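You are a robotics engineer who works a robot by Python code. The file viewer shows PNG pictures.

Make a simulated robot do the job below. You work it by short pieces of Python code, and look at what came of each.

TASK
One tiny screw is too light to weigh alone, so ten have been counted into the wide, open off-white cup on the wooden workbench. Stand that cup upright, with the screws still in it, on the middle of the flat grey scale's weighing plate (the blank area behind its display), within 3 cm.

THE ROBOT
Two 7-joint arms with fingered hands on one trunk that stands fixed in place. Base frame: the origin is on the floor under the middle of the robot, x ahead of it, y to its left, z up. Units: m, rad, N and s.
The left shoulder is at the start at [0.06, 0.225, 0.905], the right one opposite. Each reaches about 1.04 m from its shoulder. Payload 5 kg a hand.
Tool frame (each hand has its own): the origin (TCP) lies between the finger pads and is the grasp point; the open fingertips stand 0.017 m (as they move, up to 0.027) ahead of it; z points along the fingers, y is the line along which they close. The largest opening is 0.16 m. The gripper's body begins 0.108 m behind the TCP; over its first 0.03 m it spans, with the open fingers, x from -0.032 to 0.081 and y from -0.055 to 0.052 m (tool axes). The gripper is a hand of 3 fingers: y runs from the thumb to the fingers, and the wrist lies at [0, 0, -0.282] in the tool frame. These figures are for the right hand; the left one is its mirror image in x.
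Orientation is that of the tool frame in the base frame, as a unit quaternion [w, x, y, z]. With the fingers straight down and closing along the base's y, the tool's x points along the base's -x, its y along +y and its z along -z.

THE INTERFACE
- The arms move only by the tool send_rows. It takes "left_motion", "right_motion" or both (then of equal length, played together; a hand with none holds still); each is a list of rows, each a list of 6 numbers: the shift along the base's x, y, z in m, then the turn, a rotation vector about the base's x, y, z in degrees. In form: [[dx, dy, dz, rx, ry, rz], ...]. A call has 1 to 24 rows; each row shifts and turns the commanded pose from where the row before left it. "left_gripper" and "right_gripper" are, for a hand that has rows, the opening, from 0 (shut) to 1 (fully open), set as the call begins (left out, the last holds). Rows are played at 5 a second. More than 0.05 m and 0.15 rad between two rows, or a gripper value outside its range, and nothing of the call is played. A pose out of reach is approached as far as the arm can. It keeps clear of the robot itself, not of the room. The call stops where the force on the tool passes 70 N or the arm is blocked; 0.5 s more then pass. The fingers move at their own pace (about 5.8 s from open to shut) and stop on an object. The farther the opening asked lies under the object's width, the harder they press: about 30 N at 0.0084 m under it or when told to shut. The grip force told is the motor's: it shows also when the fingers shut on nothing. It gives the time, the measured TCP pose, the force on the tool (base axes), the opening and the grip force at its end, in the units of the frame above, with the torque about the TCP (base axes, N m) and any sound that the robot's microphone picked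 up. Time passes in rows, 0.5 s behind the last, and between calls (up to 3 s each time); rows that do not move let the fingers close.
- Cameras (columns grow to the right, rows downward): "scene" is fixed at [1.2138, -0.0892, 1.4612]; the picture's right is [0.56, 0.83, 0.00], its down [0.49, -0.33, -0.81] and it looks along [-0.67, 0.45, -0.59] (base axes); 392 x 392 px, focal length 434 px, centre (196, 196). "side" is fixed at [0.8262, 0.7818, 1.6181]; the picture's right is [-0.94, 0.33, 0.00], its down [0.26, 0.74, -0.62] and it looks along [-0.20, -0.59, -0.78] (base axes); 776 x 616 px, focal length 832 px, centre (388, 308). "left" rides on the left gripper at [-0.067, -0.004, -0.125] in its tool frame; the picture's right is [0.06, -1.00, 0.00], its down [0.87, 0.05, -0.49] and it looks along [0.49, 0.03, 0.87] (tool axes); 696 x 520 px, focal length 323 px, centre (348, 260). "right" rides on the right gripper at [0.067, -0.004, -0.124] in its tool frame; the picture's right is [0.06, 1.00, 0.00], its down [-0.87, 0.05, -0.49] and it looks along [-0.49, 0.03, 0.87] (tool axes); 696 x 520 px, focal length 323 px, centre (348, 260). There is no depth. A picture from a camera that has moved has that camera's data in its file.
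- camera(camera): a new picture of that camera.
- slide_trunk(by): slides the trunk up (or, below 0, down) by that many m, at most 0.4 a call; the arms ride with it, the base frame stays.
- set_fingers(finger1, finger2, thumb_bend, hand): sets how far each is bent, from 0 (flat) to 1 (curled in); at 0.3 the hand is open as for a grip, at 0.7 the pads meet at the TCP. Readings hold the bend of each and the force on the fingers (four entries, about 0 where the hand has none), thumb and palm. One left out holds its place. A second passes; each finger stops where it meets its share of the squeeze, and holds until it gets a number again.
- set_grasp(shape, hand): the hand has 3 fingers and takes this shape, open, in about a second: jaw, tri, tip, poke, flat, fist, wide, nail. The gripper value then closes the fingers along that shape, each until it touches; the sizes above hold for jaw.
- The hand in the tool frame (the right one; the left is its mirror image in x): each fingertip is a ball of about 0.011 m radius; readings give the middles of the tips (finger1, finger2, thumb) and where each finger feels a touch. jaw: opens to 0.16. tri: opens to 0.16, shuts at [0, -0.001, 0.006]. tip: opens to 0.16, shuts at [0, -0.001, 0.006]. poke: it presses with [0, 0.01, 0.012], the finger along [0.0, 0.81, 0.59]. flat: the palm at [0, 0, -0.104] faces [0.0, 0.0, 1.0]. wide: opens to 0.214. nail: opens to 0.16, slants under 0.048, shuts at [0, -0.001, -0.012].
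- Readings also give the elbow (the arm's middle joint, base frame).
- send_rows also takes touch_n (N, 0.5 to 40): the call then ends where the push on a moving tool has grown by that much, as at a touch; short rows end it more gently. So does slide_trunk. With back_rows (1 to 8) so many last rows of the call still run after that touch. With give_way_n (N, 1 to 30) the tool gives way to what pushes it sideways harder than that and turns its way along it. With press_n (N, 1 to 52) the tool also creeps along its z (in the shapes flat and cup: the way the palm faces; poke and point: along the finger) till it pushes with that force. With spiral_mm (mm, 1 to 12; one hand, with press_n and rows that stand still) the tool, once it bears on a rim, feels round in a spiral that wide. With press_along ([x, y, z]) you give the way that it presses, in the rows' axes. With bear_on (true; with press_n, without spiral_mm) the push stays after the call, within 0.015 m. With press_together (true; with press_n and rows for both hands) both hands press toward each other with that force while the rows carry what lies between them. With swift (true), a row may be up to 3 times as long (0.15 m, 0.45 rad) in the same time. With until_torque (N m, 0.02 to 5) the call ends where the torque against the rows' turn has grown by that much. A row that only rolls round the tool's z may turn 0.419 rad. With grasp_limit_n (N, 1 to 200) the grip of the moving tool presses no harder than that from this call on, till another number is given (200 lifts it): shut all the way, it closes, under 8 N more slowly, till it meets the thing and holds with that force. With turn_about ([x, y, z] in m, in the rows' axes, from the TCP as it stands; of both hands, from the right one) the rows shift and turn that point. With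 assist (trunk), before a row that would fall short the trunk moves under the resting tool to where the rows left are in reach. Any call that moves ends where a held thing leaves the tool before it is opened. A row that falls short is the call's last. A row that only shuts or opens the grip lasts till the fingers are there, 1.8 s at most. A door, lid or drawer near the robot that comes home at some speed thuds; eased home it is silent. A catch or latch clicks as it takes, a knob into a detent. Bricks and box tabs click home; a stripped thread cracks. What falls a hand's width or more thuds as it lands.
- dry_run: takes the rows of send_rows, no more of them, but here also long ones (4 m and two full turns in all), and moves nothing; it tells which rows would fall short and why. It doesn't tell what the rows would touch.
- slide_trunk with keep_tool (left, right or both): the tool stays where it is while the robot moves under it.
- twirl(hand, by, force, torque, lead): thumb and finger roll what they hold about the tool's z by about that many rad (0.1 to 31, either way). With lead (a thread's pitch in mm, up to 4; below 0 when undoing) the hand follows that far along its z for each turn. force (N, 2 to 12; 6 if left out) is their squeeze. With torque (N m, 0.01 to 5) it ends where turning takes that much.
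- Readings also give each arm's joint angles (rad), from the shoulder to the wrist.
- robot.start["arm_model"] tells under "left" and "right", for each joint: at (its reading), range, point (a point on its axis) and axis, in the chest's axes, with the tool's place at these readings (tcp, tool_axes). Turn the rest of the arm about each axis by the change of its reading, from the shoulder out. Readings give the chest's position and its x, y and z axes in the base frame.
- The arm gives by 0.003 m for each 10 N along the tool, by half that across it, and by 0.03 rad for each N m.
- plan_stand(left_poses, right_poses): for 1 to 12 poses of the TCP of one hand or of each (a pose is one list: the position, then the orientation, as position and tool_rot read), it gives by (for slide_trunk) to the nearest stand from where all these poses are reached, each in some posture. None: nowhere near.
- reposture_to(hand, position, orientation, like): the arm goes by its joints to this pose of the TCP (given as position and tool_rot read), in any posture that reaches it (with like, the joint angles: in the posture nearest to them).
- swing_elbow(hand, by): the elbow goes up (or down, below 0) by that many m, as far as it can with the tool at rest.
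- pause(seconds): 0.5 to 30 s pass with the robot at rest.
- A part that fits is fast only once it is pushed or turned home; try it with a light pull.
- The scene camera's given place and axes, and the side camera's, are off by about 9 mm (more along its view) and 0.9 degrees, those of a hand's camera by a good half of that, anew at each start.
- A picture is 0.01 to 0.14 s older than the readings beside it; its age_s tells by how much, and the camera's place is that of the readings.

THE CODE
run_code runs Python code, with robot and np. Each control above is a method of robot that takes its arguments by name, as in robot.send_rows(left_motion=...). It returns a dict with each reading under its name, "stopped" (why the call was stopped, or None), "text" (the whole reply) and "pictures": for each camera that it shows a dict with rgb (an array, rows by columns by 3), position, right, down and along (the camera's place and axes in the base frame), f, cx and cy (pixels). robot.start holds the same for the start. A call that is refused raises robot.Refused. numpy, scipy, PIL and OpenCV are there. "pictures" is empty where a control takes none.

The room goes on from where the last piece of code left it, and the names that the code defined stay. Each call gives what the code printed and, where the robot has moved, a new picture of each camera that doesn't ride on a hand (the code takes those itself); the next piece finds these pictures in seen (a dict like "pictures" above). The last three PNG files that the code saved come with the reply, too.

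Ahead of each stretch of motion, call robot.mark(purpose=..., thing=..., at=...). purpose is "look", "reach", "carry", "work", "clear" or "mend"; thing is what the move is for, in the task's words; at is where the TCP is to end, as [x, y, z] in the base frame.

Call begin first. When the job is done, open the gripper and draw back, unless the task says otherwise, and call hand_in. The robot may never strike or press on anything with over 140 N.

Request:
begin()

```text
The code runs in /workdir/runs/start0.
time: 0.0
left_position: [0.4459, 0.4224, 1.1502]
left_tool_rot: [0.0, 0.0, 1.0, 0.0]
left_force: [-0.5, 0.5, 0.5]
left_torque: [-0.01, 0.01, 0.01]
left_gripper_width: 0.1598
left_grip_force: 0.0
left_shape: jaw
left_bend: [0.3, 0.3, 0.3]
left_finger forces: [0.1, 0.0, 0.1, 0.0, 0.1, 0.0]
left_fingertips: [[-0.0153, 0.0905, 0.006], [0.0152, 0.091, 0.0062], [-0.0003, -0.0915, 0.0047]]
left_joint angles: [0.04, 0.079, 0.03, 1.121, -1.339, 2.471, 0.464]
left_elbow: [0.1303, 0.3638, 1.2762]
right_position: [0.5291, 0.0601, 1.1278]
right_tool_rot: [-0.001, 0.0, 1.0, -0.001]
right_force: [0.2, -0.3, -1.2]
right_torque: [-0.06, -0.01, 0.04]
right_gripper_width: 0.1602
right_grip_force: 0.1
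right_shape: jaw
right_bend: [0.3, 0.3, 0.3]
right_finger forces: [0.1, 0.1, 0.0, 0.0, 0.0, 0.0]
right_fingertips: [[0.0151, 0.0899, 0.0066], [-0.0151, 0.09, 0.0077], [0.0001, -0.093, 0.0052]]
right_joint angles: [-0.81, 0.768, -0.175, 0.592, -1.297, 2.681, -2.086]
right_elbow: [0.2768, -0.1122, 1.2253]
trunk travel left (down, up): [-0.293, 0.297]
chest position: [-0.001, 0.0003, 0.9049]
chest axes: [[1.0, 0.0, -0.0001], [0.0, 1.0, -0.0001], [0.0001, 0.0001, 1.0]]
at 0 s; pictures: scene, side
```

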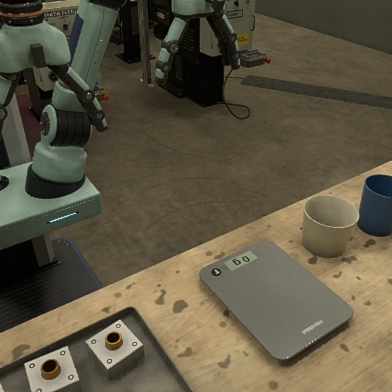

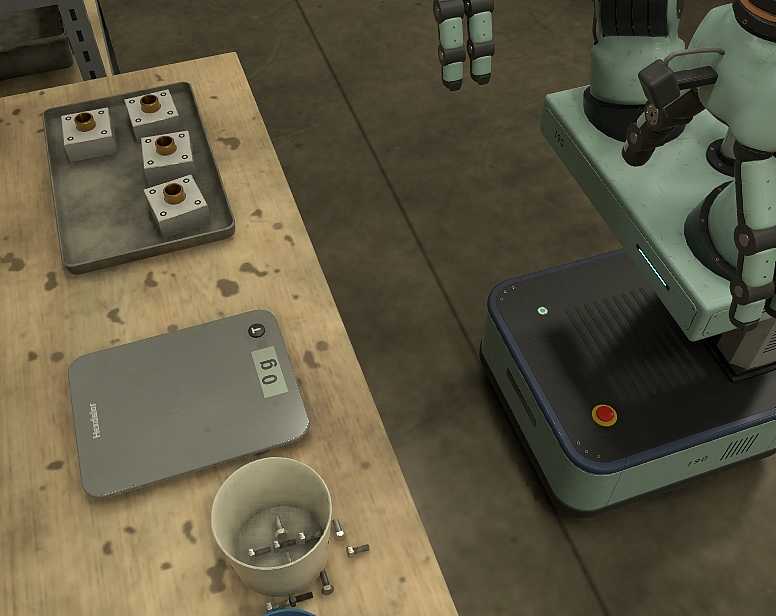

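```python
from PIL import Image
import cv2
print(robot.start.keys())
P0 = robot.start['pictures']
for k,v in P0.items():
    print(k,{a:b for a,b in v.items() if a!='rgb'})
def save(p,name,scale=1,box=None):
    im=Image.fromarray(np.asarray(p['rgb']).astype(np.uint8))
    if box: im=im.crop(box)
    im=im.resize((int(im.width*scale),int(im.height*scale)),Image.LANCZOS)
    im.save(name)
L0=robot.camera(camera='left')['pictures']['left']
R0=robot.camera(camera='right')['pictures']['right']
for v in (L0,R0): print({a:b for a,b in v.items() if a!='rgb'})
save(L0,'l0.png');save(R0,'r0.png');save(P0['scene'],'scene0.png',3)
print(robot.start['arm_model'])
```

```text
dict_keys(['stopped', 'text', 'time', 'left_position', 'left_tool_rot', 'left_force', 'left_torque', 'left_gripper_width', 'left_grip_force', 'left_shape', 'left_bend', 'left_finger forces', 'left_fingertips', 'left_joint angles', 'left_elbow', 'right_position', 'right_tool_rot', 'right_force', 'right_torque', 'right_gripper_width', 'right_grip_force', 'right_shape', 'right_bend', 'right_finger forces', 'right_fingertips', 'right_joint angles', 'right_elbow', 'trunk travel left (down, up)', 'chest position', 'chest axes', 'pictures', 'arm_model'])
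scene {'position': array([ 1.2138, -0.0892,  1.4612]), 'right': array([0.5605, 0.8282, 0.    ]), 'down': array([ 0.4908, -0.3322, -0.8055]), 'along': array([-0.6671,  0.4515, -0.5926]), 'f': 434.0, 'cx': 196.0, 'cy': 196.0, 'age_s': 0.047}
right {'position': array([0.4624, 0.0561, 1.2533]), 'right': array([-0.0618,  0.9981,  0.0015]), 'down': array([0.8693, 0.0532, 0.4914]), 'along': array([ 0.4904,  0.0317, -0.8709]), 'f': 323.4, 'cx': 348.0, 'cy': 260.0, 'age_s': 0.026}
left {'position': array([0.5114, 0.4205, 1.2728]), 'right': array([-0.0611, -0.9982,  0.0013]), 'down': array([-0.8687,  0.0538,  0.4923]), 'along': array([-0.4915,  0.029 , -0.8704]), 'f': 323.4, 'cx': 348.0, 'cy': 260.0, 'age_s': 0.016}
side {'position': array([0.8262, 0.7818, 1.6181]), 'right': array([-0.945,  0.327,  0.   ]), 'down': array([ 0.2566,  0.7415, -0.62  ]), 'along': array([-0.2027, -0.5859, -0.7846]), 'f': 831.5, 'cx': 388.0, 'cy': 308.0, 'age_s': 0.045}
{'position': array([0.5114, 0.4205, 1.2728]), 'right': array([-0.0611, -0.9982,  0.0013]), 'down': array([-0.8687,  0.0538,  0.4923]), 'along': array([-0.4915,  0.029 , -0.8704]), 'f': 323.4, 'cx': 348.0, 'cy': 260.0, 'age_s': 0.016}
{'position': array([0.4624, 0.0561, 1.2533]), 'right': array([-0.0618,  0.9981,  0.0015]), 'down': array([0.8693, 0.0532, 0.4914]), 'along': array([ 0.4904,  0.0317, -0.8709]), 'f': 323.4, 'cx': 348.0, 'cy': 260.0, 'age_s': 0.026}
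{'left': {'at': [0.04067, 0.07784, 0.03002, 1.1212, -1.33779, 2.47121, 0.46478], 'range': [[-2.25147, 2.25147], [-1.46608, 2.05949], [-2.56563, 2.56563], [0.03491, 2.56563], [-2.86234, 2.86234], [-2.86234, 2.86234], [-3.00197, 3.00197]], 'point': [[0.0599, 0.1662, -0.1603], [0.0599, 0.2247, 0.0001], [0.0693, 0.2662, 0.1128], [0.1299, 0.3625, 0.3729], [0.2211, 0.3901, 0.4451], [0.445, 0.4225, 0.5262], [0.445, 0.4225, 0.4562]], 'axis': [[-0.0001, 0.3428, 0.9394], [-0.0407, 0.9386, -0.3425], [-0.0777, -0.3447, -0.9355], [-0.0107, 0.9386, -0.345], [-0.9317, -0.1347, -0.3375], [-0.7742, 0.388, 0.5001], [-0.0001, -0.0001, 1.0]], 'slides': [False, False, False, False, False, False, False], 'tcp': [0.445, 0.4225, 0.2445], 'tool_axes': [[-1.0, 0.0, -0.0001], [0.0, 1.0, 0.0001], [0.0001, 0.0001, -1.0]]}, 'right': {'at': [-0.80983, 0.7676, -0.17506, 0.59097, -1.29765, 2.67995, -2.08637], 'range': [[-2.25147, 2.25147], [-1.46608, 2.05949], [-2.56563, 2.56563], [0.03491, 2.56563], [-2.86234, 2.86234], [-2.86234, 2.86234], [-3.00197, 3.00197]], 'point': [[0.0599, -0.1664, -0.1604], [0.0599, -0.2249, 0.0001], [0.1176, -0.1978, 0.1023], [0.2762, -0.1109, 0.3211], [0.3504, -0.0663, 0.4036], [0.5283, 0.0595, 0.505], [0.5283, 0.0596, 0.435]], 'axis': [[0.0001, 0.343, -0.9393], [-0.7242, 0.6478, 0.2365], [0.4789, 0.2255, 0.8485], [-0.6266, 0.7647, 0.1504], [0.7402, 0.5236, 0.4219], [0.4272, 0.7538, -0.4994], [0.0003, 0.0009, -1.0]], 'slides': [False, False, False, False, False, False, False], 'tcp': [0.5283, 0.0598, 0.2232], 'tool_axes': [[-1.0, 0.0002, -0.0002], [0.0002, 1.0, 0.0009], [0.0003, 0.0009, -1.0]]}}
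at 0 s; pictures: l0.png, r0.png, scene0.png
```

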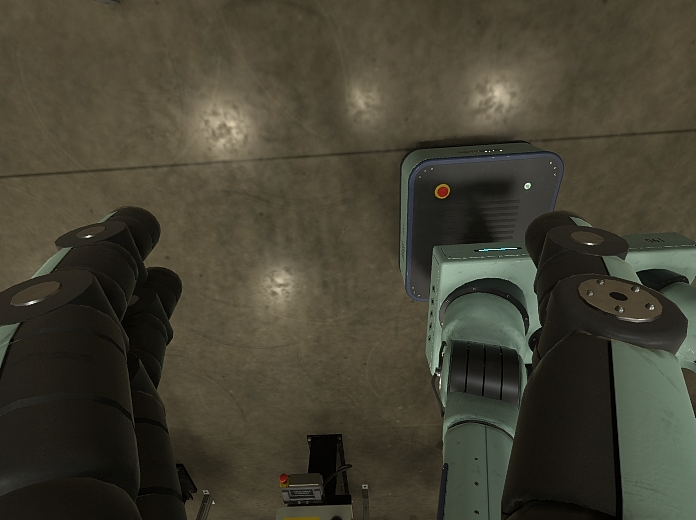

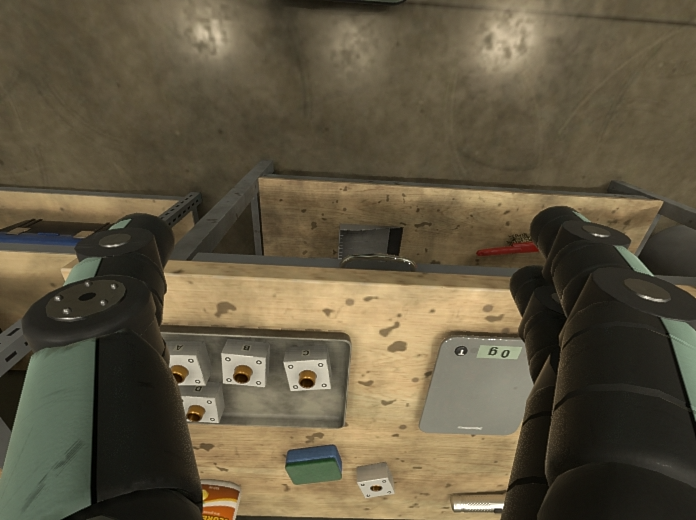

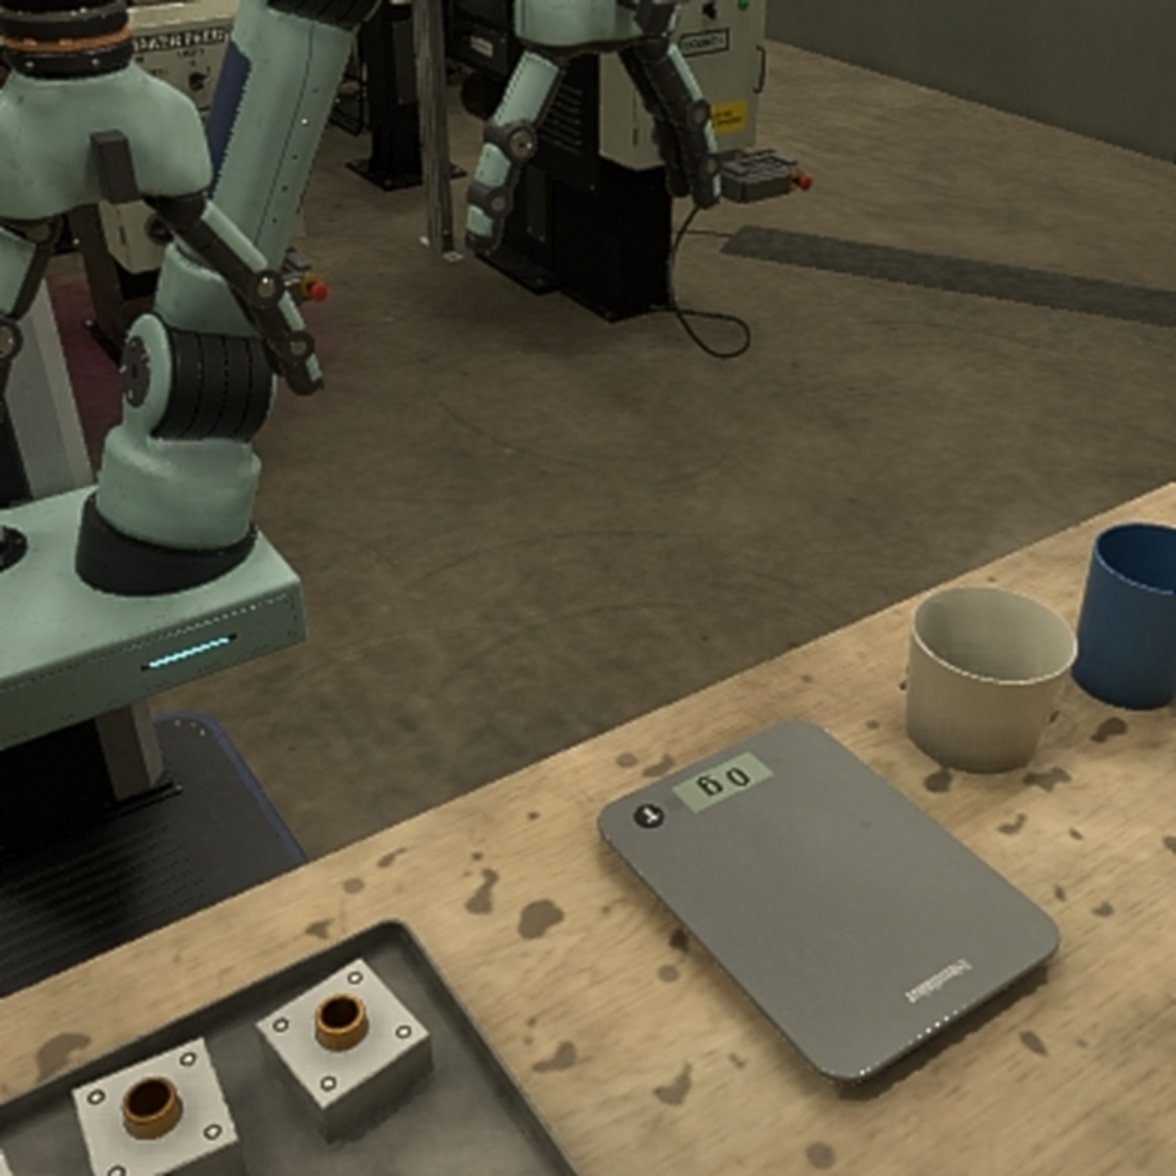

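```python
save(P0['side'],'a.png',4,(170,420,420,616))
save(P0['side'],'b.png',4,(50,290,330,520))
save(R0,'c.png',4,(270,310,550,470))
```

```text
at 0 s; pictures: a.png, b.png, c.png
```

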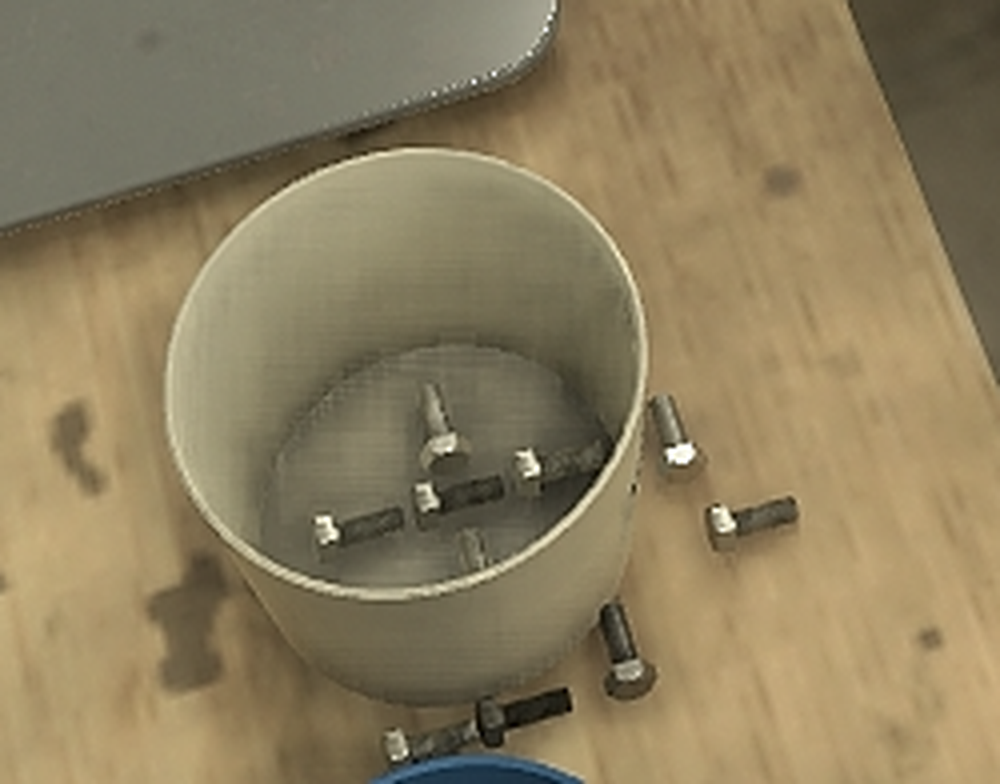

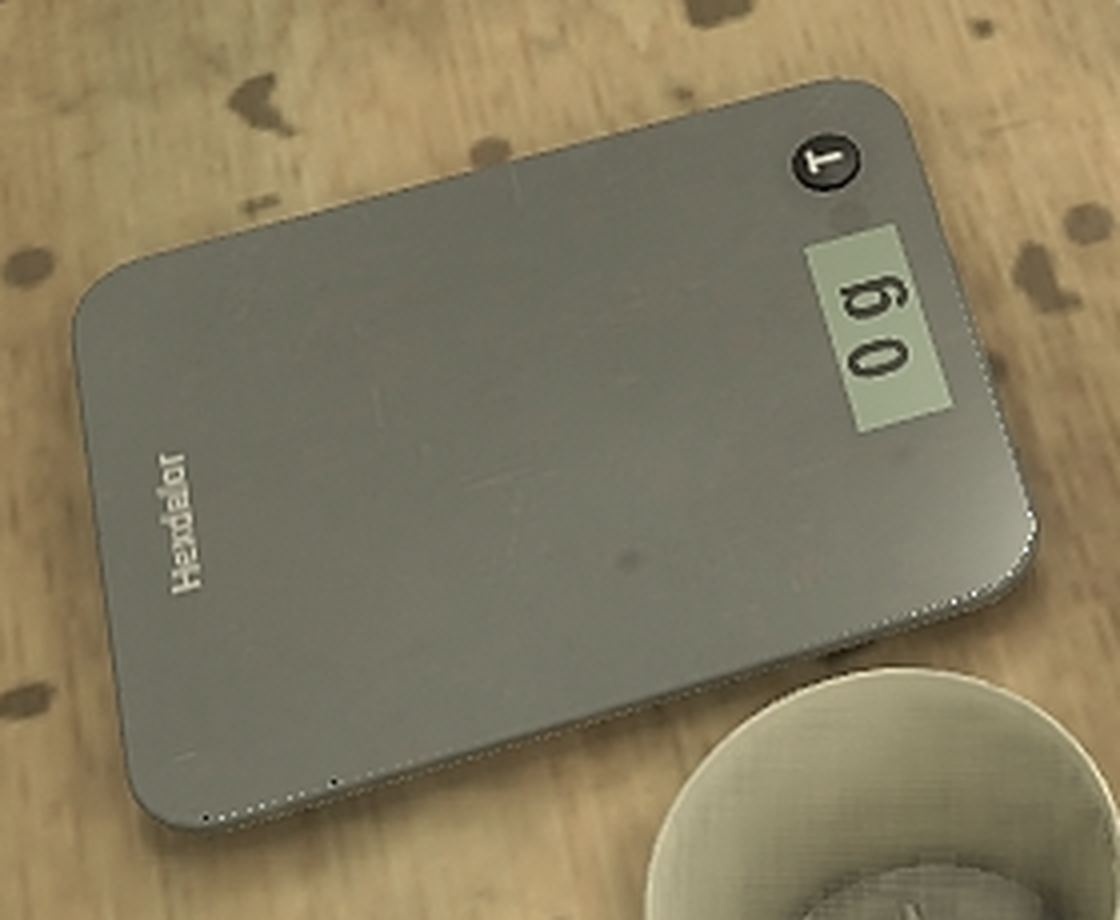

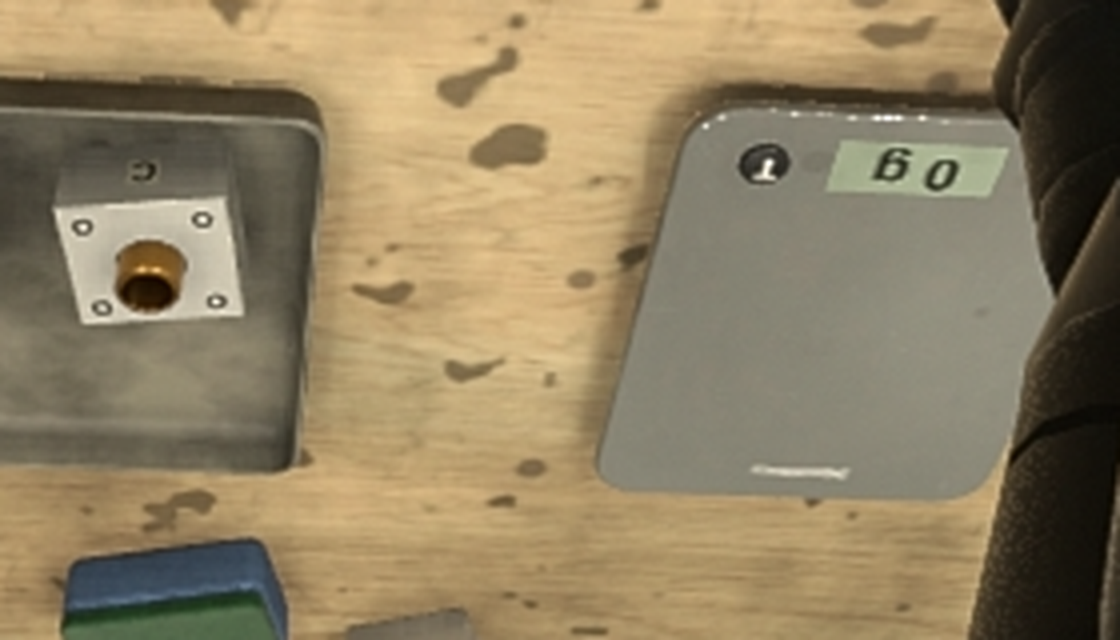

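```python
from scipy.optimize import least_squares
from scipy.spatial.transform import Rotation as Rot
def ray(p,u,v):
    d=np.array(p['along'])+np.array(p['right'])*(u-p['cx'])/p['f']+np.array(p['down'])*(v-p['cy'])/p['f']
    return np.array(p['position']),d/np.linalg.norm(d)
def proj(p,X):
    d=np.asarray(X)-p['position']
    z=d@p['along']
    return np.stack([p['cx']+p['f']*(d@p['right'])/z,p['cy']+p['f']*(d@p['down'])/z],-1)
def tri(obs):
    A=np.zeros((3,3));b=np.zeros(3)
    for p,u,v in obs:
        o,d=ray(p,u,v);M=np.eye(3)-np.outer(d,d);A+=M;b+=M@o
    X=np.linalg.solve(A,b)
    return X,[np.round(proj(p,X)-[u,v],1) for p,u,v in obs]
def onz(p,u,v,z):
    o,d=ray(p,u,v);return o+d*(z-o[2])/d[2]
SC,SI=P0['scene'],P0['side']
sc=lambda u,v:(SC,u/3,v/3)
sb=lambda u,v:(SI,50+u/4,290+v/4)
sa=lambda u,v:(SI,170+u/4,420+v/4)
rc=lambda u,v:(R0,270+u/4,310+v/4)
F={'T':[sc(649,816),sb(826,162),rc(764,163)],
'disp1':[sc(673,788),sb(894,224),rc(840,140)],
'disp2':[sc(694,813),sb(805,248),rc(826,191)],
'disp3':[sc(774,774),sb(860,433),rc(991,198)],
'disp4':[sc(752,752),sb(951,407),rc(1008,148)],
'logo':[sc(938,981),sb(178,523),rc(801,472)],
'spotscale':[sc(867,824),sb(628,559),rc(981,312)],
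'stain1':[sc(541,917),(SI,227,287),rc(509,146)],
'stain2':[sc(668,973),sb(490,152),rc(581,279)],
'stain3':[sc(820,1155),sb(29,266),rc(531,467)],
'stain4':[sc(626,761),sb(1087,223),rc(944,82)],
'stain5':[sc(353,885),(SI,274,263)],
'bush':[sc(341,1010),(SI,173,189),rc(147,291)],
}
for k,o in F.items():
    X,e=tri(o);print(k,X.round(4),e, 'fixed only',tri(o[:2])[0].round(4))
save(SC,'a.png',8,(280,160,392,280))
```

```text
T [0.7911 0.238  0.9108] [array([-0.8, -3. ]), array([-5.1,  2.3]), array([-1.3, -2.4])] fixed only [0.789  0.2367 0.9064]
disp1 [0.7795 0.2633 0.9099] [array([-1.2, -3. ]), array([-5.5,  2.8]), array([-1.1, -2.3])] fixed only [0.7774 0.2623 0.9057]
disp2 [0.803  0.2627 0.9103] [array([-0.4, -3.5]), array([-5.5,  2.1]), array([-2. , -2.9])] fixed only [0.8007 0.2608 0.9047]
disp3 [0.8032 0.3231 0.9101] [array([-0.6, -3.8]), array([-5.7,  3. ]), array([-2.8, -2.8])] fixed only [0.8013 0.3209 0.9042]
disp4 [0.7802 0.3234 0.9094] [array([-1.3, -3.5]), array([-5.9,  3.7]), array([-2.1, -2.3])] fixed only [0.7784 0.3219 0.9047]
logo [0.9661 0.2931 0.9113] [array([-0.4, -3.9]), array([-5.4,  1.7]), array([-2.3, -2.6])] fixed only [0.9654 0.291  0.9057]
spotscale [0.8648 0.3396 0.91  ] [array([-1. , -3.6]), array([-5.6,  3. ]), array([-2.4, -2.4])] fixed only [0.8637 0.3378 0.905 ]
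stain1 [0.8067 0.1523 0.8928] [array([-1.3, -2.1]), array([-4.5,  1.5]), array([ 0.2, -1.8])] fixed only [0.8048 0.1522 0.8896]
stain2 [0.8755 0.1895 0.8929] [array([-0.7, -2.8]), array([-5. ,  1.2]), array([-0.7, -2.3])] fixed only [0.8736 0.1884 0.8883]
stain3 [0.9973 0.1867 0.8934] [array([-0.5, -3. ]), array([-4.9,  0.4]), array([-0.8, -2.2])] fixed only [0.9962 0.1855 0.8885]
stain4 [0.7366 0.274  0.9097] [array([ 5.2, -9.7]), array([-11.4,   0.1]), array([-11.2, -11. ])] fixed only [0.7265 0.2647 0.8861]
stain5 [0.7254 0.0908 0.861 ] [array([7.4, 5.7]), array([  7.4, -11.1])] fixed only [0.7254 0.0908 0.861 ]
bush [0.8355 0.0239 0.9407] [array([-1.6, -1.6]), array([-4.2, -0.2]), array([ 1.6, -2.4])] fixed only [0.8333 0.0245 0.937 ]
at 0 s; pictures: a.png
```

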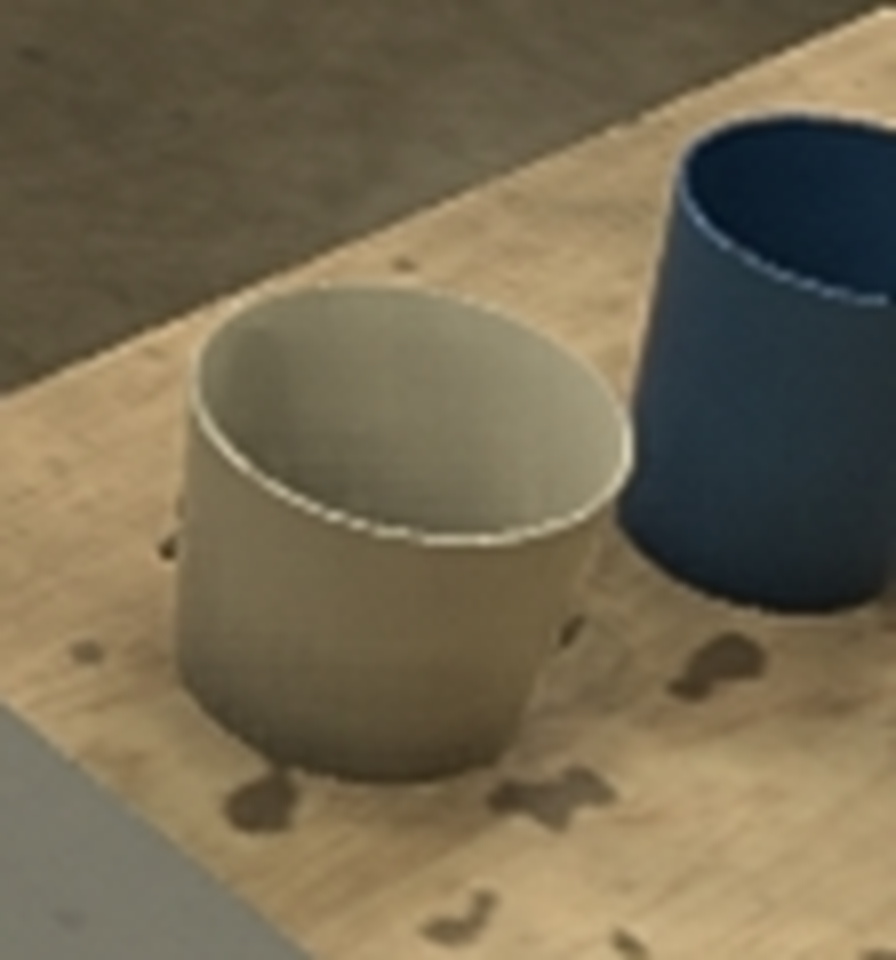

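```python
from PIL import ImageDraw
def Rq(q): return Rot.from_quat([q[1],q[2],q[3],q[0]])
def tips(r,h):
    return np.array(r[h+'_position'])+Rq(r[h+'_tool_rot']).apply(np.array(r[h+'_fingertips']))
S=robot.start
TL,TR=tips(S,'left'),tips(S,'right')
print(TL,TR)
tiles=[]
for p in (SC,SI):
    for X in list(TL)+list(TR):
        uv=proj(p,X);r=0.011*p['f']/((X-p['position'])@p['along'])
        print(uv.round(1),round(r,1))
        h=20 if p is SC else 40
        box=(int(uv[0])-h,int(uv[1])-h,int(uv[0])+h,int(uv[1])+h)
        s=320/(2*h)
        im=Image.fromarray(p['rgb']).crop(box).resize((320,320),Image.LANCZOS).point(lambda x:min(255,int(255*(x/255)**0.6)))
        d=ImageDraw.Draw(im);c=(uv-box[:2])*s
        d.ellipse([c[0]-r*s,c[1]-r*s,c[0]+r*s,c[1]+r*s],outline='red')
        d.text((2,2),str(box[:2]),fill='yellow')
        tiles.append(im)
M=Image.new('RGB',(320*3,320*4))
for i,t in enumerate(tiles): M.paste(t,(320*(i%3),320*(i//3)))
M.save('a.png')
```

```text
[[0.4612 0.5129 1.1442]
 [0.4307 0.5134 1.144 ]
 [0.4462 0.3309 1.1455]] [[ 0.51398665  0.14998665  1.12105043]
 [ 0.54418439  0.15008439  1.11988983]
 [ 0.52898979 -0.03291021  1.12278622]]
[230.7  54.3] 5.0
[222.6  50.7] 4.9
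[155.8  68.1] 5.4
[ 87.5 112.7] 6.1
[ 94.4 119.6] 6.3
[-18.3 143.7] 7.0
[742.2 309.1] 15.2
[778.2 299. ] 15.0
[635.2 145.9] 12.8
[477.3  65.2] 11.1
[448.9  72.3] 11.2
[401.  -27.1] 9.9
at 0 s; pictures: a.png
```

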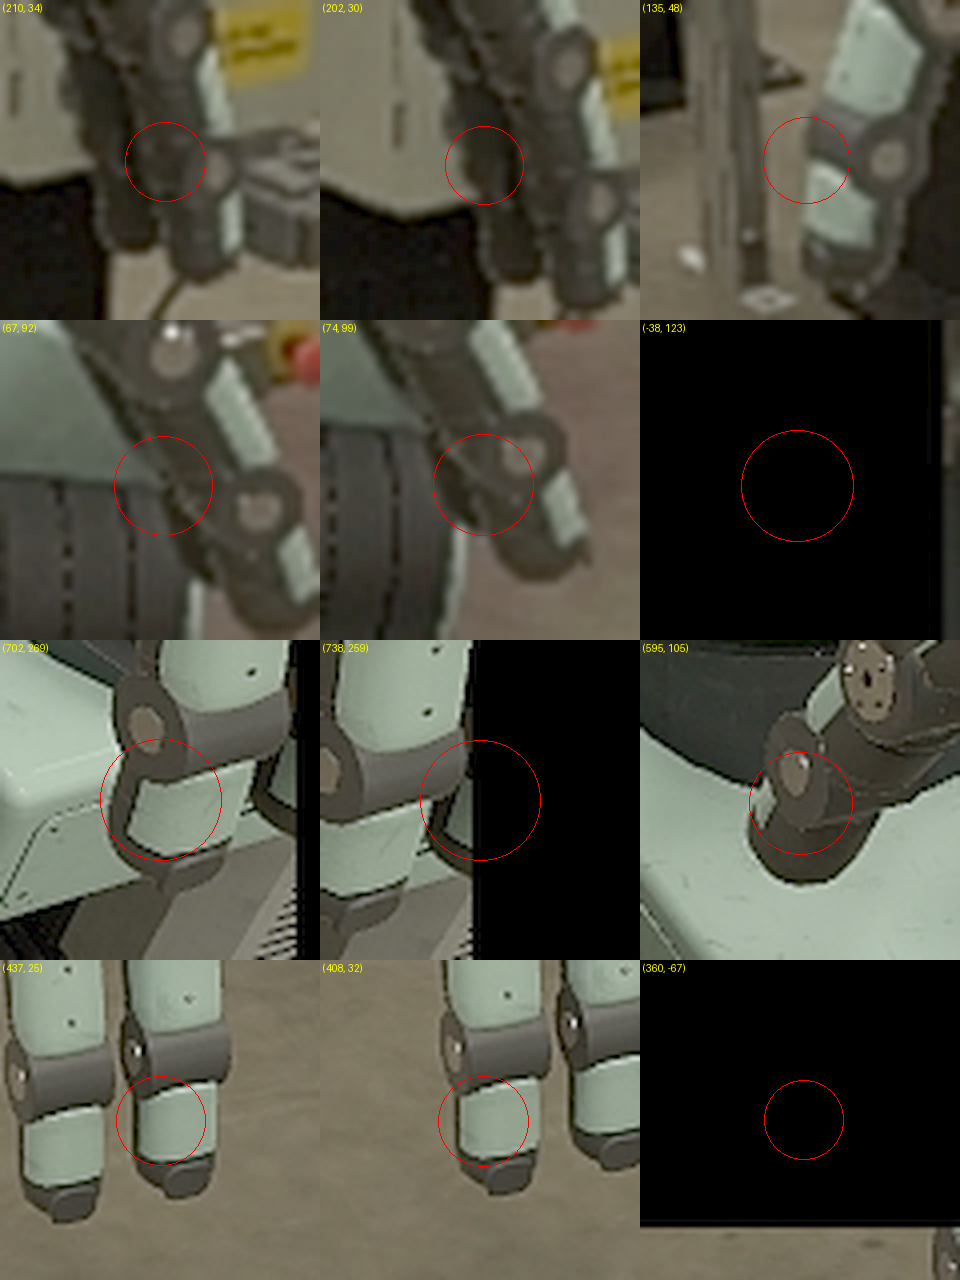

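```python
F.pop('stain4',None);F.pop('stain5',None)
s8=lambda u,v:(SC,280+u/8,160+v/8)
F['stain6']=[s8(87,653),sa(781,181)]
F['stain7']=[s8(404,264),sa(930,637)]
F['stain8']=[sc(626,761),sb(1087,223)]
F.pop('stain8')
known=[(SC,TL[0],235.4,64.6),(SC,TL[1],226.6,60.6),(SC,TL[2],160.6,79.9),(SC,TR[1],101.6,125.6),
(SI,TL[0],745.7,317),(SI,TL[2],635.7,153.3),(SI,TR[0],481,73.7),(SI,TR[1],452.5,80)]
def corr(p,x):
    R=Rot.from_rotvec(x[3:6]);q=dict(p);q['position']=p['position']+x[:3]
    for k in('right','down','along'): q[k]=R.apply(p[k])
    return q
cams=[SC,SI,R0];sig=[(0.007,0.011),(0.007,0.011),(0.004,0.006)]
idx=lambda p:[i for i,c in enumerate(cams) if c is p][0]
keys=list(F)
def res(x):
    C=[corr(c,x[6*i:6*i+6]) for i,c in enumerate(cams)];r=[]
    for i in range(3): r+=list(x[6*i:6*i+3]/sig[i][0])+list(x[6*i+3:6*i+6]/sig[i][1])
    for j,k in enumerate(keys):
        X=x[18+3*j:21+3*j]
        for p,u,v in F[k]: r+=list((proj(C[idx(p)],X)-[u,v])/0.6)
    for p,X,u,v in known: r+=list((proj(C[idx(p)],X)-[u,v])/2)
    return np.array(r)
x0=np.r_[np.zeros(18),np.concatenate([tri(F[k])[0] for k in keys])]
s=least_squares(res,x0,loss='soft_l1');x=s.x
print(x[:18].reshape(3,6).round(4));print(s.fun.round(1))
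for j,k in enumerate(keys):print(k,x[18+3*j:21+3*j].round(4))
SCc,SIc,R0c=[corr(c,x[6*i:6*i+6]) for i,c in enumerate(cams)]
rimSI=[(420,149),(520,172),(600,238),(645,350),(625,450),(560,535),(480,581),(390,598),(300,580),(215,522),(169,400),(195,295),(260,208),(340,163)]
rimSC=[(194,380),(215,325),(280,291),(360,284),(460,300),(560,350),(615,400),(631,445),(600,500),(530,532),(450,541),(350,521),(270,482),(215,430)]
def circ(c,r,n=720):
    t=np.linspace(0,2*np.pi,n);return np.c_[c[0]+r*np.cos(t),c[1]+r*np.sin(t),np.full(n,c[2])]
def rr(y):
    o=[]
    for C,f,pts in((SIc,sa,rimSI),(SCc,s8,rimSC)):
        for u,v in pts:
            _,a,b=f(u,v);o.append(np.linalg.norm(onz(C,a,b,y[2])[:2]-y[:2])-y[3])
    return o
s2=least_squares(rr,[0.82,0.46,0.97,0.05]);print('rim',s2.x,np.abs(s2.fun).max())
```

```text
[[ 0.0041 -0.0001  0.0058  0.0118  0.0131  0.0176]
 [ 0.0057 -0.0017  0.0026 -0.0051  0.0047 -0.0021]
 [ 0.0006  0.0019 -0.0003 -0.0001 -0.0035 -0.0012]]
[  0.6  -0.    0.8   1.1   1.2   1.6   0.8  -0.2   0.4  -0.5   0.4  -0.2
   0.1   0.5  -0.1  -0.   -0.6  -0.2   0.8   0.2   0.2  -0.3  -0.2  -0.1
  -0.    0.5  -0.1  -0.3   0.6  -0.2   1.8  -0.4  -0.1  -0.3  -0.4  -0.6
   1.5  -0.3   0.1  -0.2  -0.4  -0.3  -0.2   0.4  -0.1  -0.1   0.4  -0.1
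   0.6  -0.1   0.4   0.1  -0.8   0.3   0.1   0.6   0.5  -0.   -0.    0.6
  -0.5   0.4   0.3   0.1   0.3   0.5   0.2  -0.    0.   -0.1  -0.1  -0.1
  -0.5   0.   -0.1   0.2   0.2   0.3  -0.5  -0.1  -0.2   0.2   0.3   0.
 -50.6  -0.9  -0.4   0.5 -13.4  -0.8  -0.3   0.4   0.6   0.2   1.    0.4
   0.9  -0.9  -0.3   1.5  -0.   -0.4   1.1   0.1  -0.5  -0.3  -0.4   0. ]
T [0.7868 0.2363 0.9226]
disp1 [0.7751 0.2611 0.9218]
disp2 [0.7987 0.2613 0.9223]
disp3 [0.7988 0.321  0.9224]
disp4 [0.7756 0.3205 0.9217]
logo [0.9609 0.2923 0.9226]
spotscale [0.8599 0.3375 0.922 ]
stain1 [0.8025 0.1515 0.9043]
stain2 [0.8708 0.189  0.9042]
stain3 [0.9922 0.1871 0.9041]
bush [0.8321 0.0242 0.95  ]
stain6 [0.7206 0.3965 0.8688]
stain7 [0.7354 0.5446 0.9445]
rim [0.82162481 0.46860277 0.98262498 0.04862927] 0.0025507817454718737
at 0 s; pictures: none, as the robot has not moved
```

```python
F.pop('stain6');F.pop('stain7')
F['stain9']=[s8(545,795),sa(190,625)]
F['stain10']=[s8(462,920),sa(77,445)]
keys=list(F)
x0=np.r_[np.zeros(18),np.concatenate([tri(F[k])[0] for k in keys])]
s=least_squares(res,x0,loss='soft_l1');x=s.x
print(x[:18].reshape(3,6).round(4));print(s.fun.round(1)[-26:])
for j,k in enumerate(keys):print(k,x[18+3*j:21+3*j].round(4))
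SCc,SIc,R0c=[corr(c,x[6*i:6*i+6]) for i,c in enumerate(cams)]
s2=least_squares(rr,[0.82,0.46,0.97,0.05]);print('rim',s2.x,np.abs(s2.fun).max())
def top(p,z,xr=(0.65,1.05),yr=(0.15,0.7),res=0.0008):
    xs=np.arange(xr[1],xr[0],-res);ys=np.arange(yr[1],yr[0],-res)
    Y,X=np.meshgrid(ys,xs);uv=proj(p,np.stack([X,Y,np.full_like(X,z)],-1)).astype(np.float32)-0.5
    im=cv2.remap(np.asarray(p['rgb']),uv[...,0],uv[...,1],cv2.INTER_CUBIC)
    im=Image.fromarray(im);d=ImageDraw.Draw(im)
    for a in np.arange(np.ceil(xr[0]*20)/20,xr[1],0.05):
        v=(xr[1]-a)/res;d.line([0,v,im.width,v],fill=(0,255,255));d.text((0,v),'%.2f'%a,fill='red')
    for a in np.arange(np.ceil(yr[0]*20)/20,yr[1],0.05):
        v=(yr[1]-a)/res;d.line([v,0,v,im.height],fill=(0,255,255));d.text((v,0),'%.2f'%a,fill='red')
    return im
a,b=top(SIc,0.904),top(SCc,0.904)
M=Image.new('RGB',(a.width,a.height*2));M.paste(a,(0,0));M.paste(b,(0,a.height));M.save('a.png')
a,b=top(SIc,0.922),top(SCc,0.922)
M=Image.new('RGB',(a.width,a.height*2));M.paste(a,(0,0));M.paste(b,(0,a.height));M.save('b.png')
```

```text
[[-0.0002 -0.0061  0.0068  0.0165  0.0074  0.0105]
 [ 0.0032 -0.0005  0.0011 -0.0065  0.0046  0.0019]
 [ 0.0005  0.0015  0.0004 -0.0009 -0.0011 -0.0004]]
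[ 0.2  0.1  1.2  0.4  0.3 -0.3 -0.3 -0.1 -0.1  0.1  0.1  0.   0.5  0.2
  0.5 -1.2 -0.4  1.1 -0.2 -0.2  1.1  0.2 -0.3 -0.4 -0.2 -0. ]
T [0.7866 0.2364 0.9217]
disp1 [0.7748 0.2612 0.9209]
disp2 [0.7983 0.2614 0.9213]
disp3 [0.7982 0.3211 0.9215]
disp4 [0.7751 0.3207 0.9208]
logo [0.9606 0.2927 0.9211]
spotscale [0.8595 0.3378 0.9209]
stain1 [0.8025 0.1514 0.9033]
stain2 [0.8707 0.189  0.903 ]
stain3 [0.9922 0.1871 0.9025]
bush [0.8322 0.0237 0.9492]
stain9 [0.8803 0.4748 0.9024]
stain10 [0.8963 0.4258 0.9031]
rim [0.82147216 0.46957507 0.98202984 0.04872218] 0.001610174770874058
at 0 s; pictures: a.png, b.png
```

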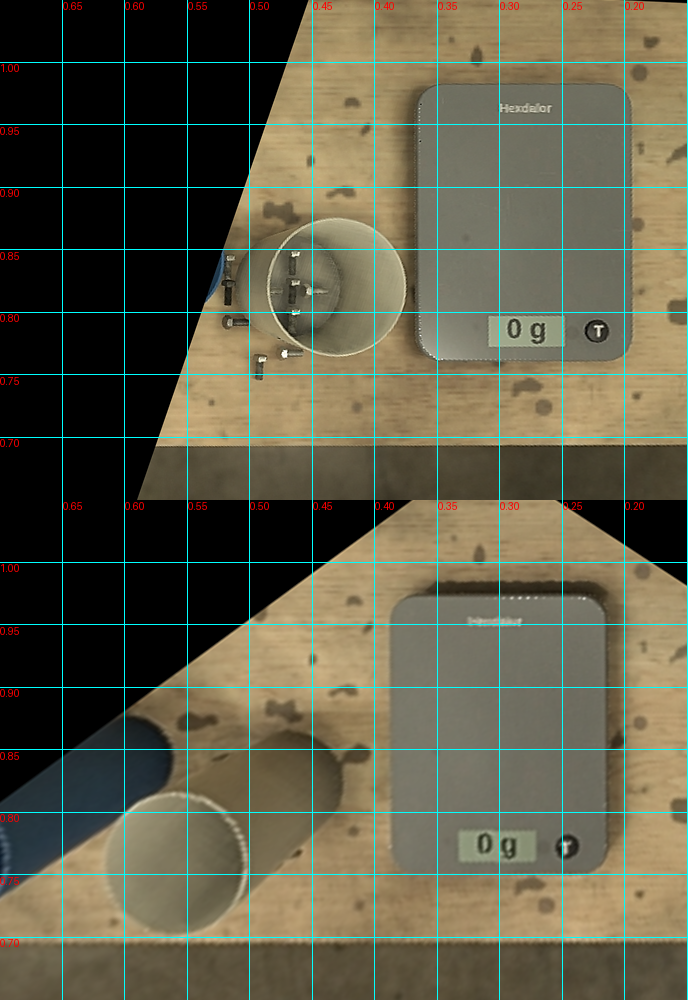

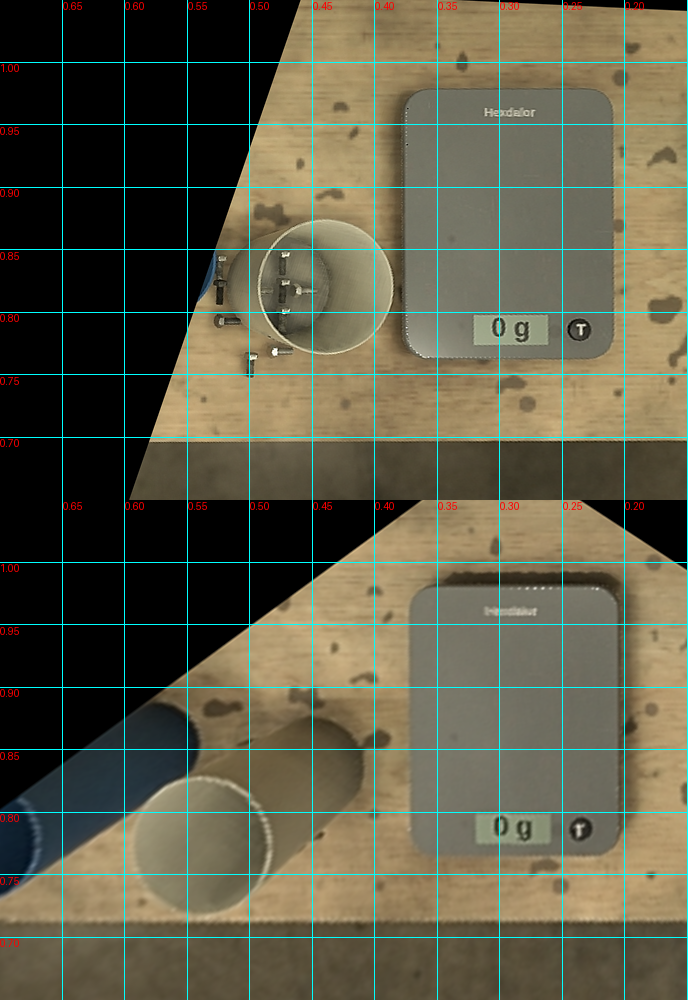

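```python
brim=[(679,180),(700,140),(750,118),(810,115),(880,128),(700,222),(760,265),(830,292),(885,300)]
bbot=[(620,525),(660,568),(720,598),(790,610),(850,603)]
def rb(y):
    o=[np.linalg.norm(onz(SCc,*s8(u,v)[1:],y[2])[:2]-y[:2])-y[3] for u,v in brim]
    o+=[np.linalg.norm(onz(SIc,*sa(u,v)[1:],y[2])[:2]-y[:2])-y[3] for u,v in [(380,780),(430,762),(480,757),(530,762),(578,780)]]
    o+=[np.linalg.norm(onz(SCc,*s8(u,v)[1:],0.903)[:2]-y[:2])-y[4] for u,v in bbot]
    return o
s3=least_squares(rb,[0.84,0.6,1.0,0.04,0.04]);print('blue',s3.x,np.abs(s3.fun).max())
Rdown=Rq([0,0,1,0])
def ori(tilt,yaw): return Rot.from_euler('z',yaw,degrees=True)*Rot.from_euler('y',-tilt,degrees=True)*Rdown
def quat(R): q=R.as_quat();return [q[3],q[0],q[1],q[2]]
def rows_between(p0,R0_,p1,R1,n,ease=True):
    t=np.linspace(0,1,n+1);s=(1-np.cos(np.pi*t))/2 if ease else t
    rv=(R1*R0_.inv()).as_rotvec(degrees=True);dp=np.array(p1)-np.array(p0)
    return [list(map(float,np.r_[dp*d,rv*d])) for d in np.diff(s)]
Rg=ori(48,22);G=np.array([0.8215,0.4696,0.955])
zt=Rg.apply([0,0,1]);PRE=G-0.125*zt;print(PRE)
p0=np.array(S['left_position']);Rs=Rq(S['left_tool_rot'])
Rp=ori(48,5);PL=np.array([0.888,0.2925,0.973])
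rows=rows_between(p0,Rs,PRE,Rg,8,False)+rows_between(PRE,Rg,G,Rg,3,False)+rows_between(G,Rg,G+[0,0,0.06],Rg,2,False)+rows_between(G+[0,0,0.06],Rg,PL+[0,0,0.04],Rp,4,False)+rows_between(PL+[0,0,0.04],Rp,PL,Rp,1,False)+rows_between(PL,Rp,PL-0.15*Rp.apply([0,0,1]),Rp,3,False)
print(robot.dry_run(left_motion=rows)['text'])
print(robot.plan_stand(left_poses=[list(PRE)+quat(Rg),list(G)+quat(Rg),list(PL)+quat(Rp)])['text'])
```

```text
blue [0.84081049 0.59723453 1.00233677 0.04008255 0.03383581] 0.0004805934041065482
[0.73537101 0.43480163 1.03864133]
every row is in reach
left fingertips at the last pose, as now bent (base frame): [[0.783, 0.375, 1.08], [0.763, 0.374, 1.058], [0.788, 0.192, 1.07]]
by: 0.2
at 0 s; pictures: scene, side
```

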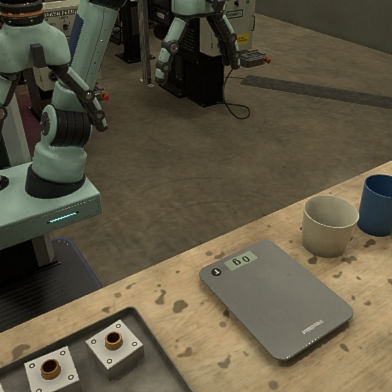

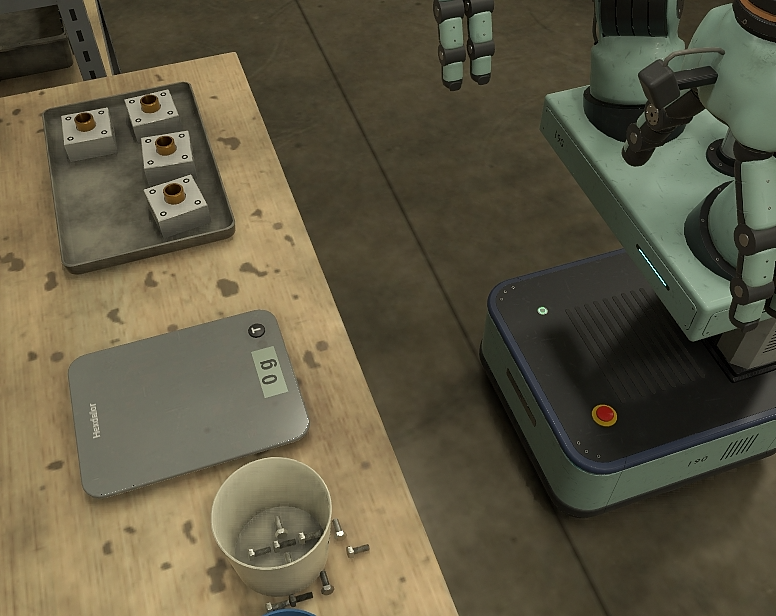

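```python
Rg=ori(48,32);zt=Rg.apply([0,0,1]);PRE=G-0.105*zt;print(PRE)
Rp=ori(48,8)
rows=rows_between(p0,Rs,PRE,Rg,8,False)+rows_between(PRE,Rg,G,Rg,3,False)+rows_between(G,Rg,G+[0,0,0.06],Rg,2,False)+rows_between(G+[0,0,0.06],Rg,PL+[0,0,0.04],Rp,4,False)+rows_between(PL+[0,0,0.04],Rp,PL,Rp,1,False)+rows_between(PL,Rp,PL-0.15*Rp.apply([0,0,1]),Rp,3,False)
t=robot.dry_run(left_motion=rows)['text'];print(t)
if t.startswith('every row'):
    robot.mark(purpose='reach',thing='off-white cup',at=list(map(float,PRE)))
    r=robot.send_rows(left_motion=rows_between(p0,Rs,PRE,Rg,14),left_gripper=0.79)
    print(r['text'])
    L1=robot.camera(camera='left')['pictures']['left'];save(L1,'l1.png',2)
```

```text
[0.75532663 0.42825029 1.02525871]
every row is in reach
left fingertips at the last pose, as now bent (base frame): [[0.779, 0.369, 1.08], [0.759, 0.366, 1.058], [0.793, 0.186, 1.07]]
time: 3.3
left_position: [0.7547, 0.4289, 1.0233]
left_tool_rot: [0.391, -0.251, 0.879, 0.112]
left_force: [-0.4, 0.5, 0.2]
left_torque: [0.05, 0.02, 0.0]
left_gripper_width: 0.1227
left_grip_force: 0.1
left_shape: jaw
left_bend: [0.39, 0.39, 0.4]
left_finger forces: [0.0, 0.0, 0.1, 0.1, 0.0, 0.1]
left_fingertips: [[-0.0153, 0.0724, 0.0064], [0.0154, 0.0725, 0.006], [-0.0007, -0.075, 0.0041]]
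left_joint angles: [-0.052, 0.325, -0.024, 1.492, -1.307, 0.901, 2.377]
left_elbow: [0.2253, 0.3414, 1.2555]
right_position: [0.5292, 0.0602, 1.1277]
right_tool_rot: [-0.001, 0.0, 1.0, -0.001]
right_force: [-0.6, -0.2, 0.2]
right_torque: [-0.01, 0.0, 0.02]
right_gripper_width: 0.1602
right_grip_force: 0.1
right_shape: jaw
right_bend: [0.3, 0.3, 0.3]
right_finger forces: [0.1, 0.0, 0.0, 0.1, 0.0, 0.0]
right_fingertips: [[0.0151, 0.0899, 0.0066], [-0.0151, 0.09, 0.0077], [0.0001, -0.093, 0.0052]]
right_joint angles: [-0.81, 0.768, -0.175, 0.59, -1.299, 2.681, -2.087]
right_elbow: [0.2768, -0.1122, 1.2253]
left joints allow a turn about the tool's z of: [5.411, -0.524]
trunk travel left (down, up): [-0.293, 0.297]
chest position: [-0.001, 0.0003, 0.9049]
chest axes: [[1.0, 0.0, -0.0001], [0.0, 1.0, -0.0001], [0.0001, 0.0001, 1.0]]
at 3 s; pictures: scene, side, l1.png
```

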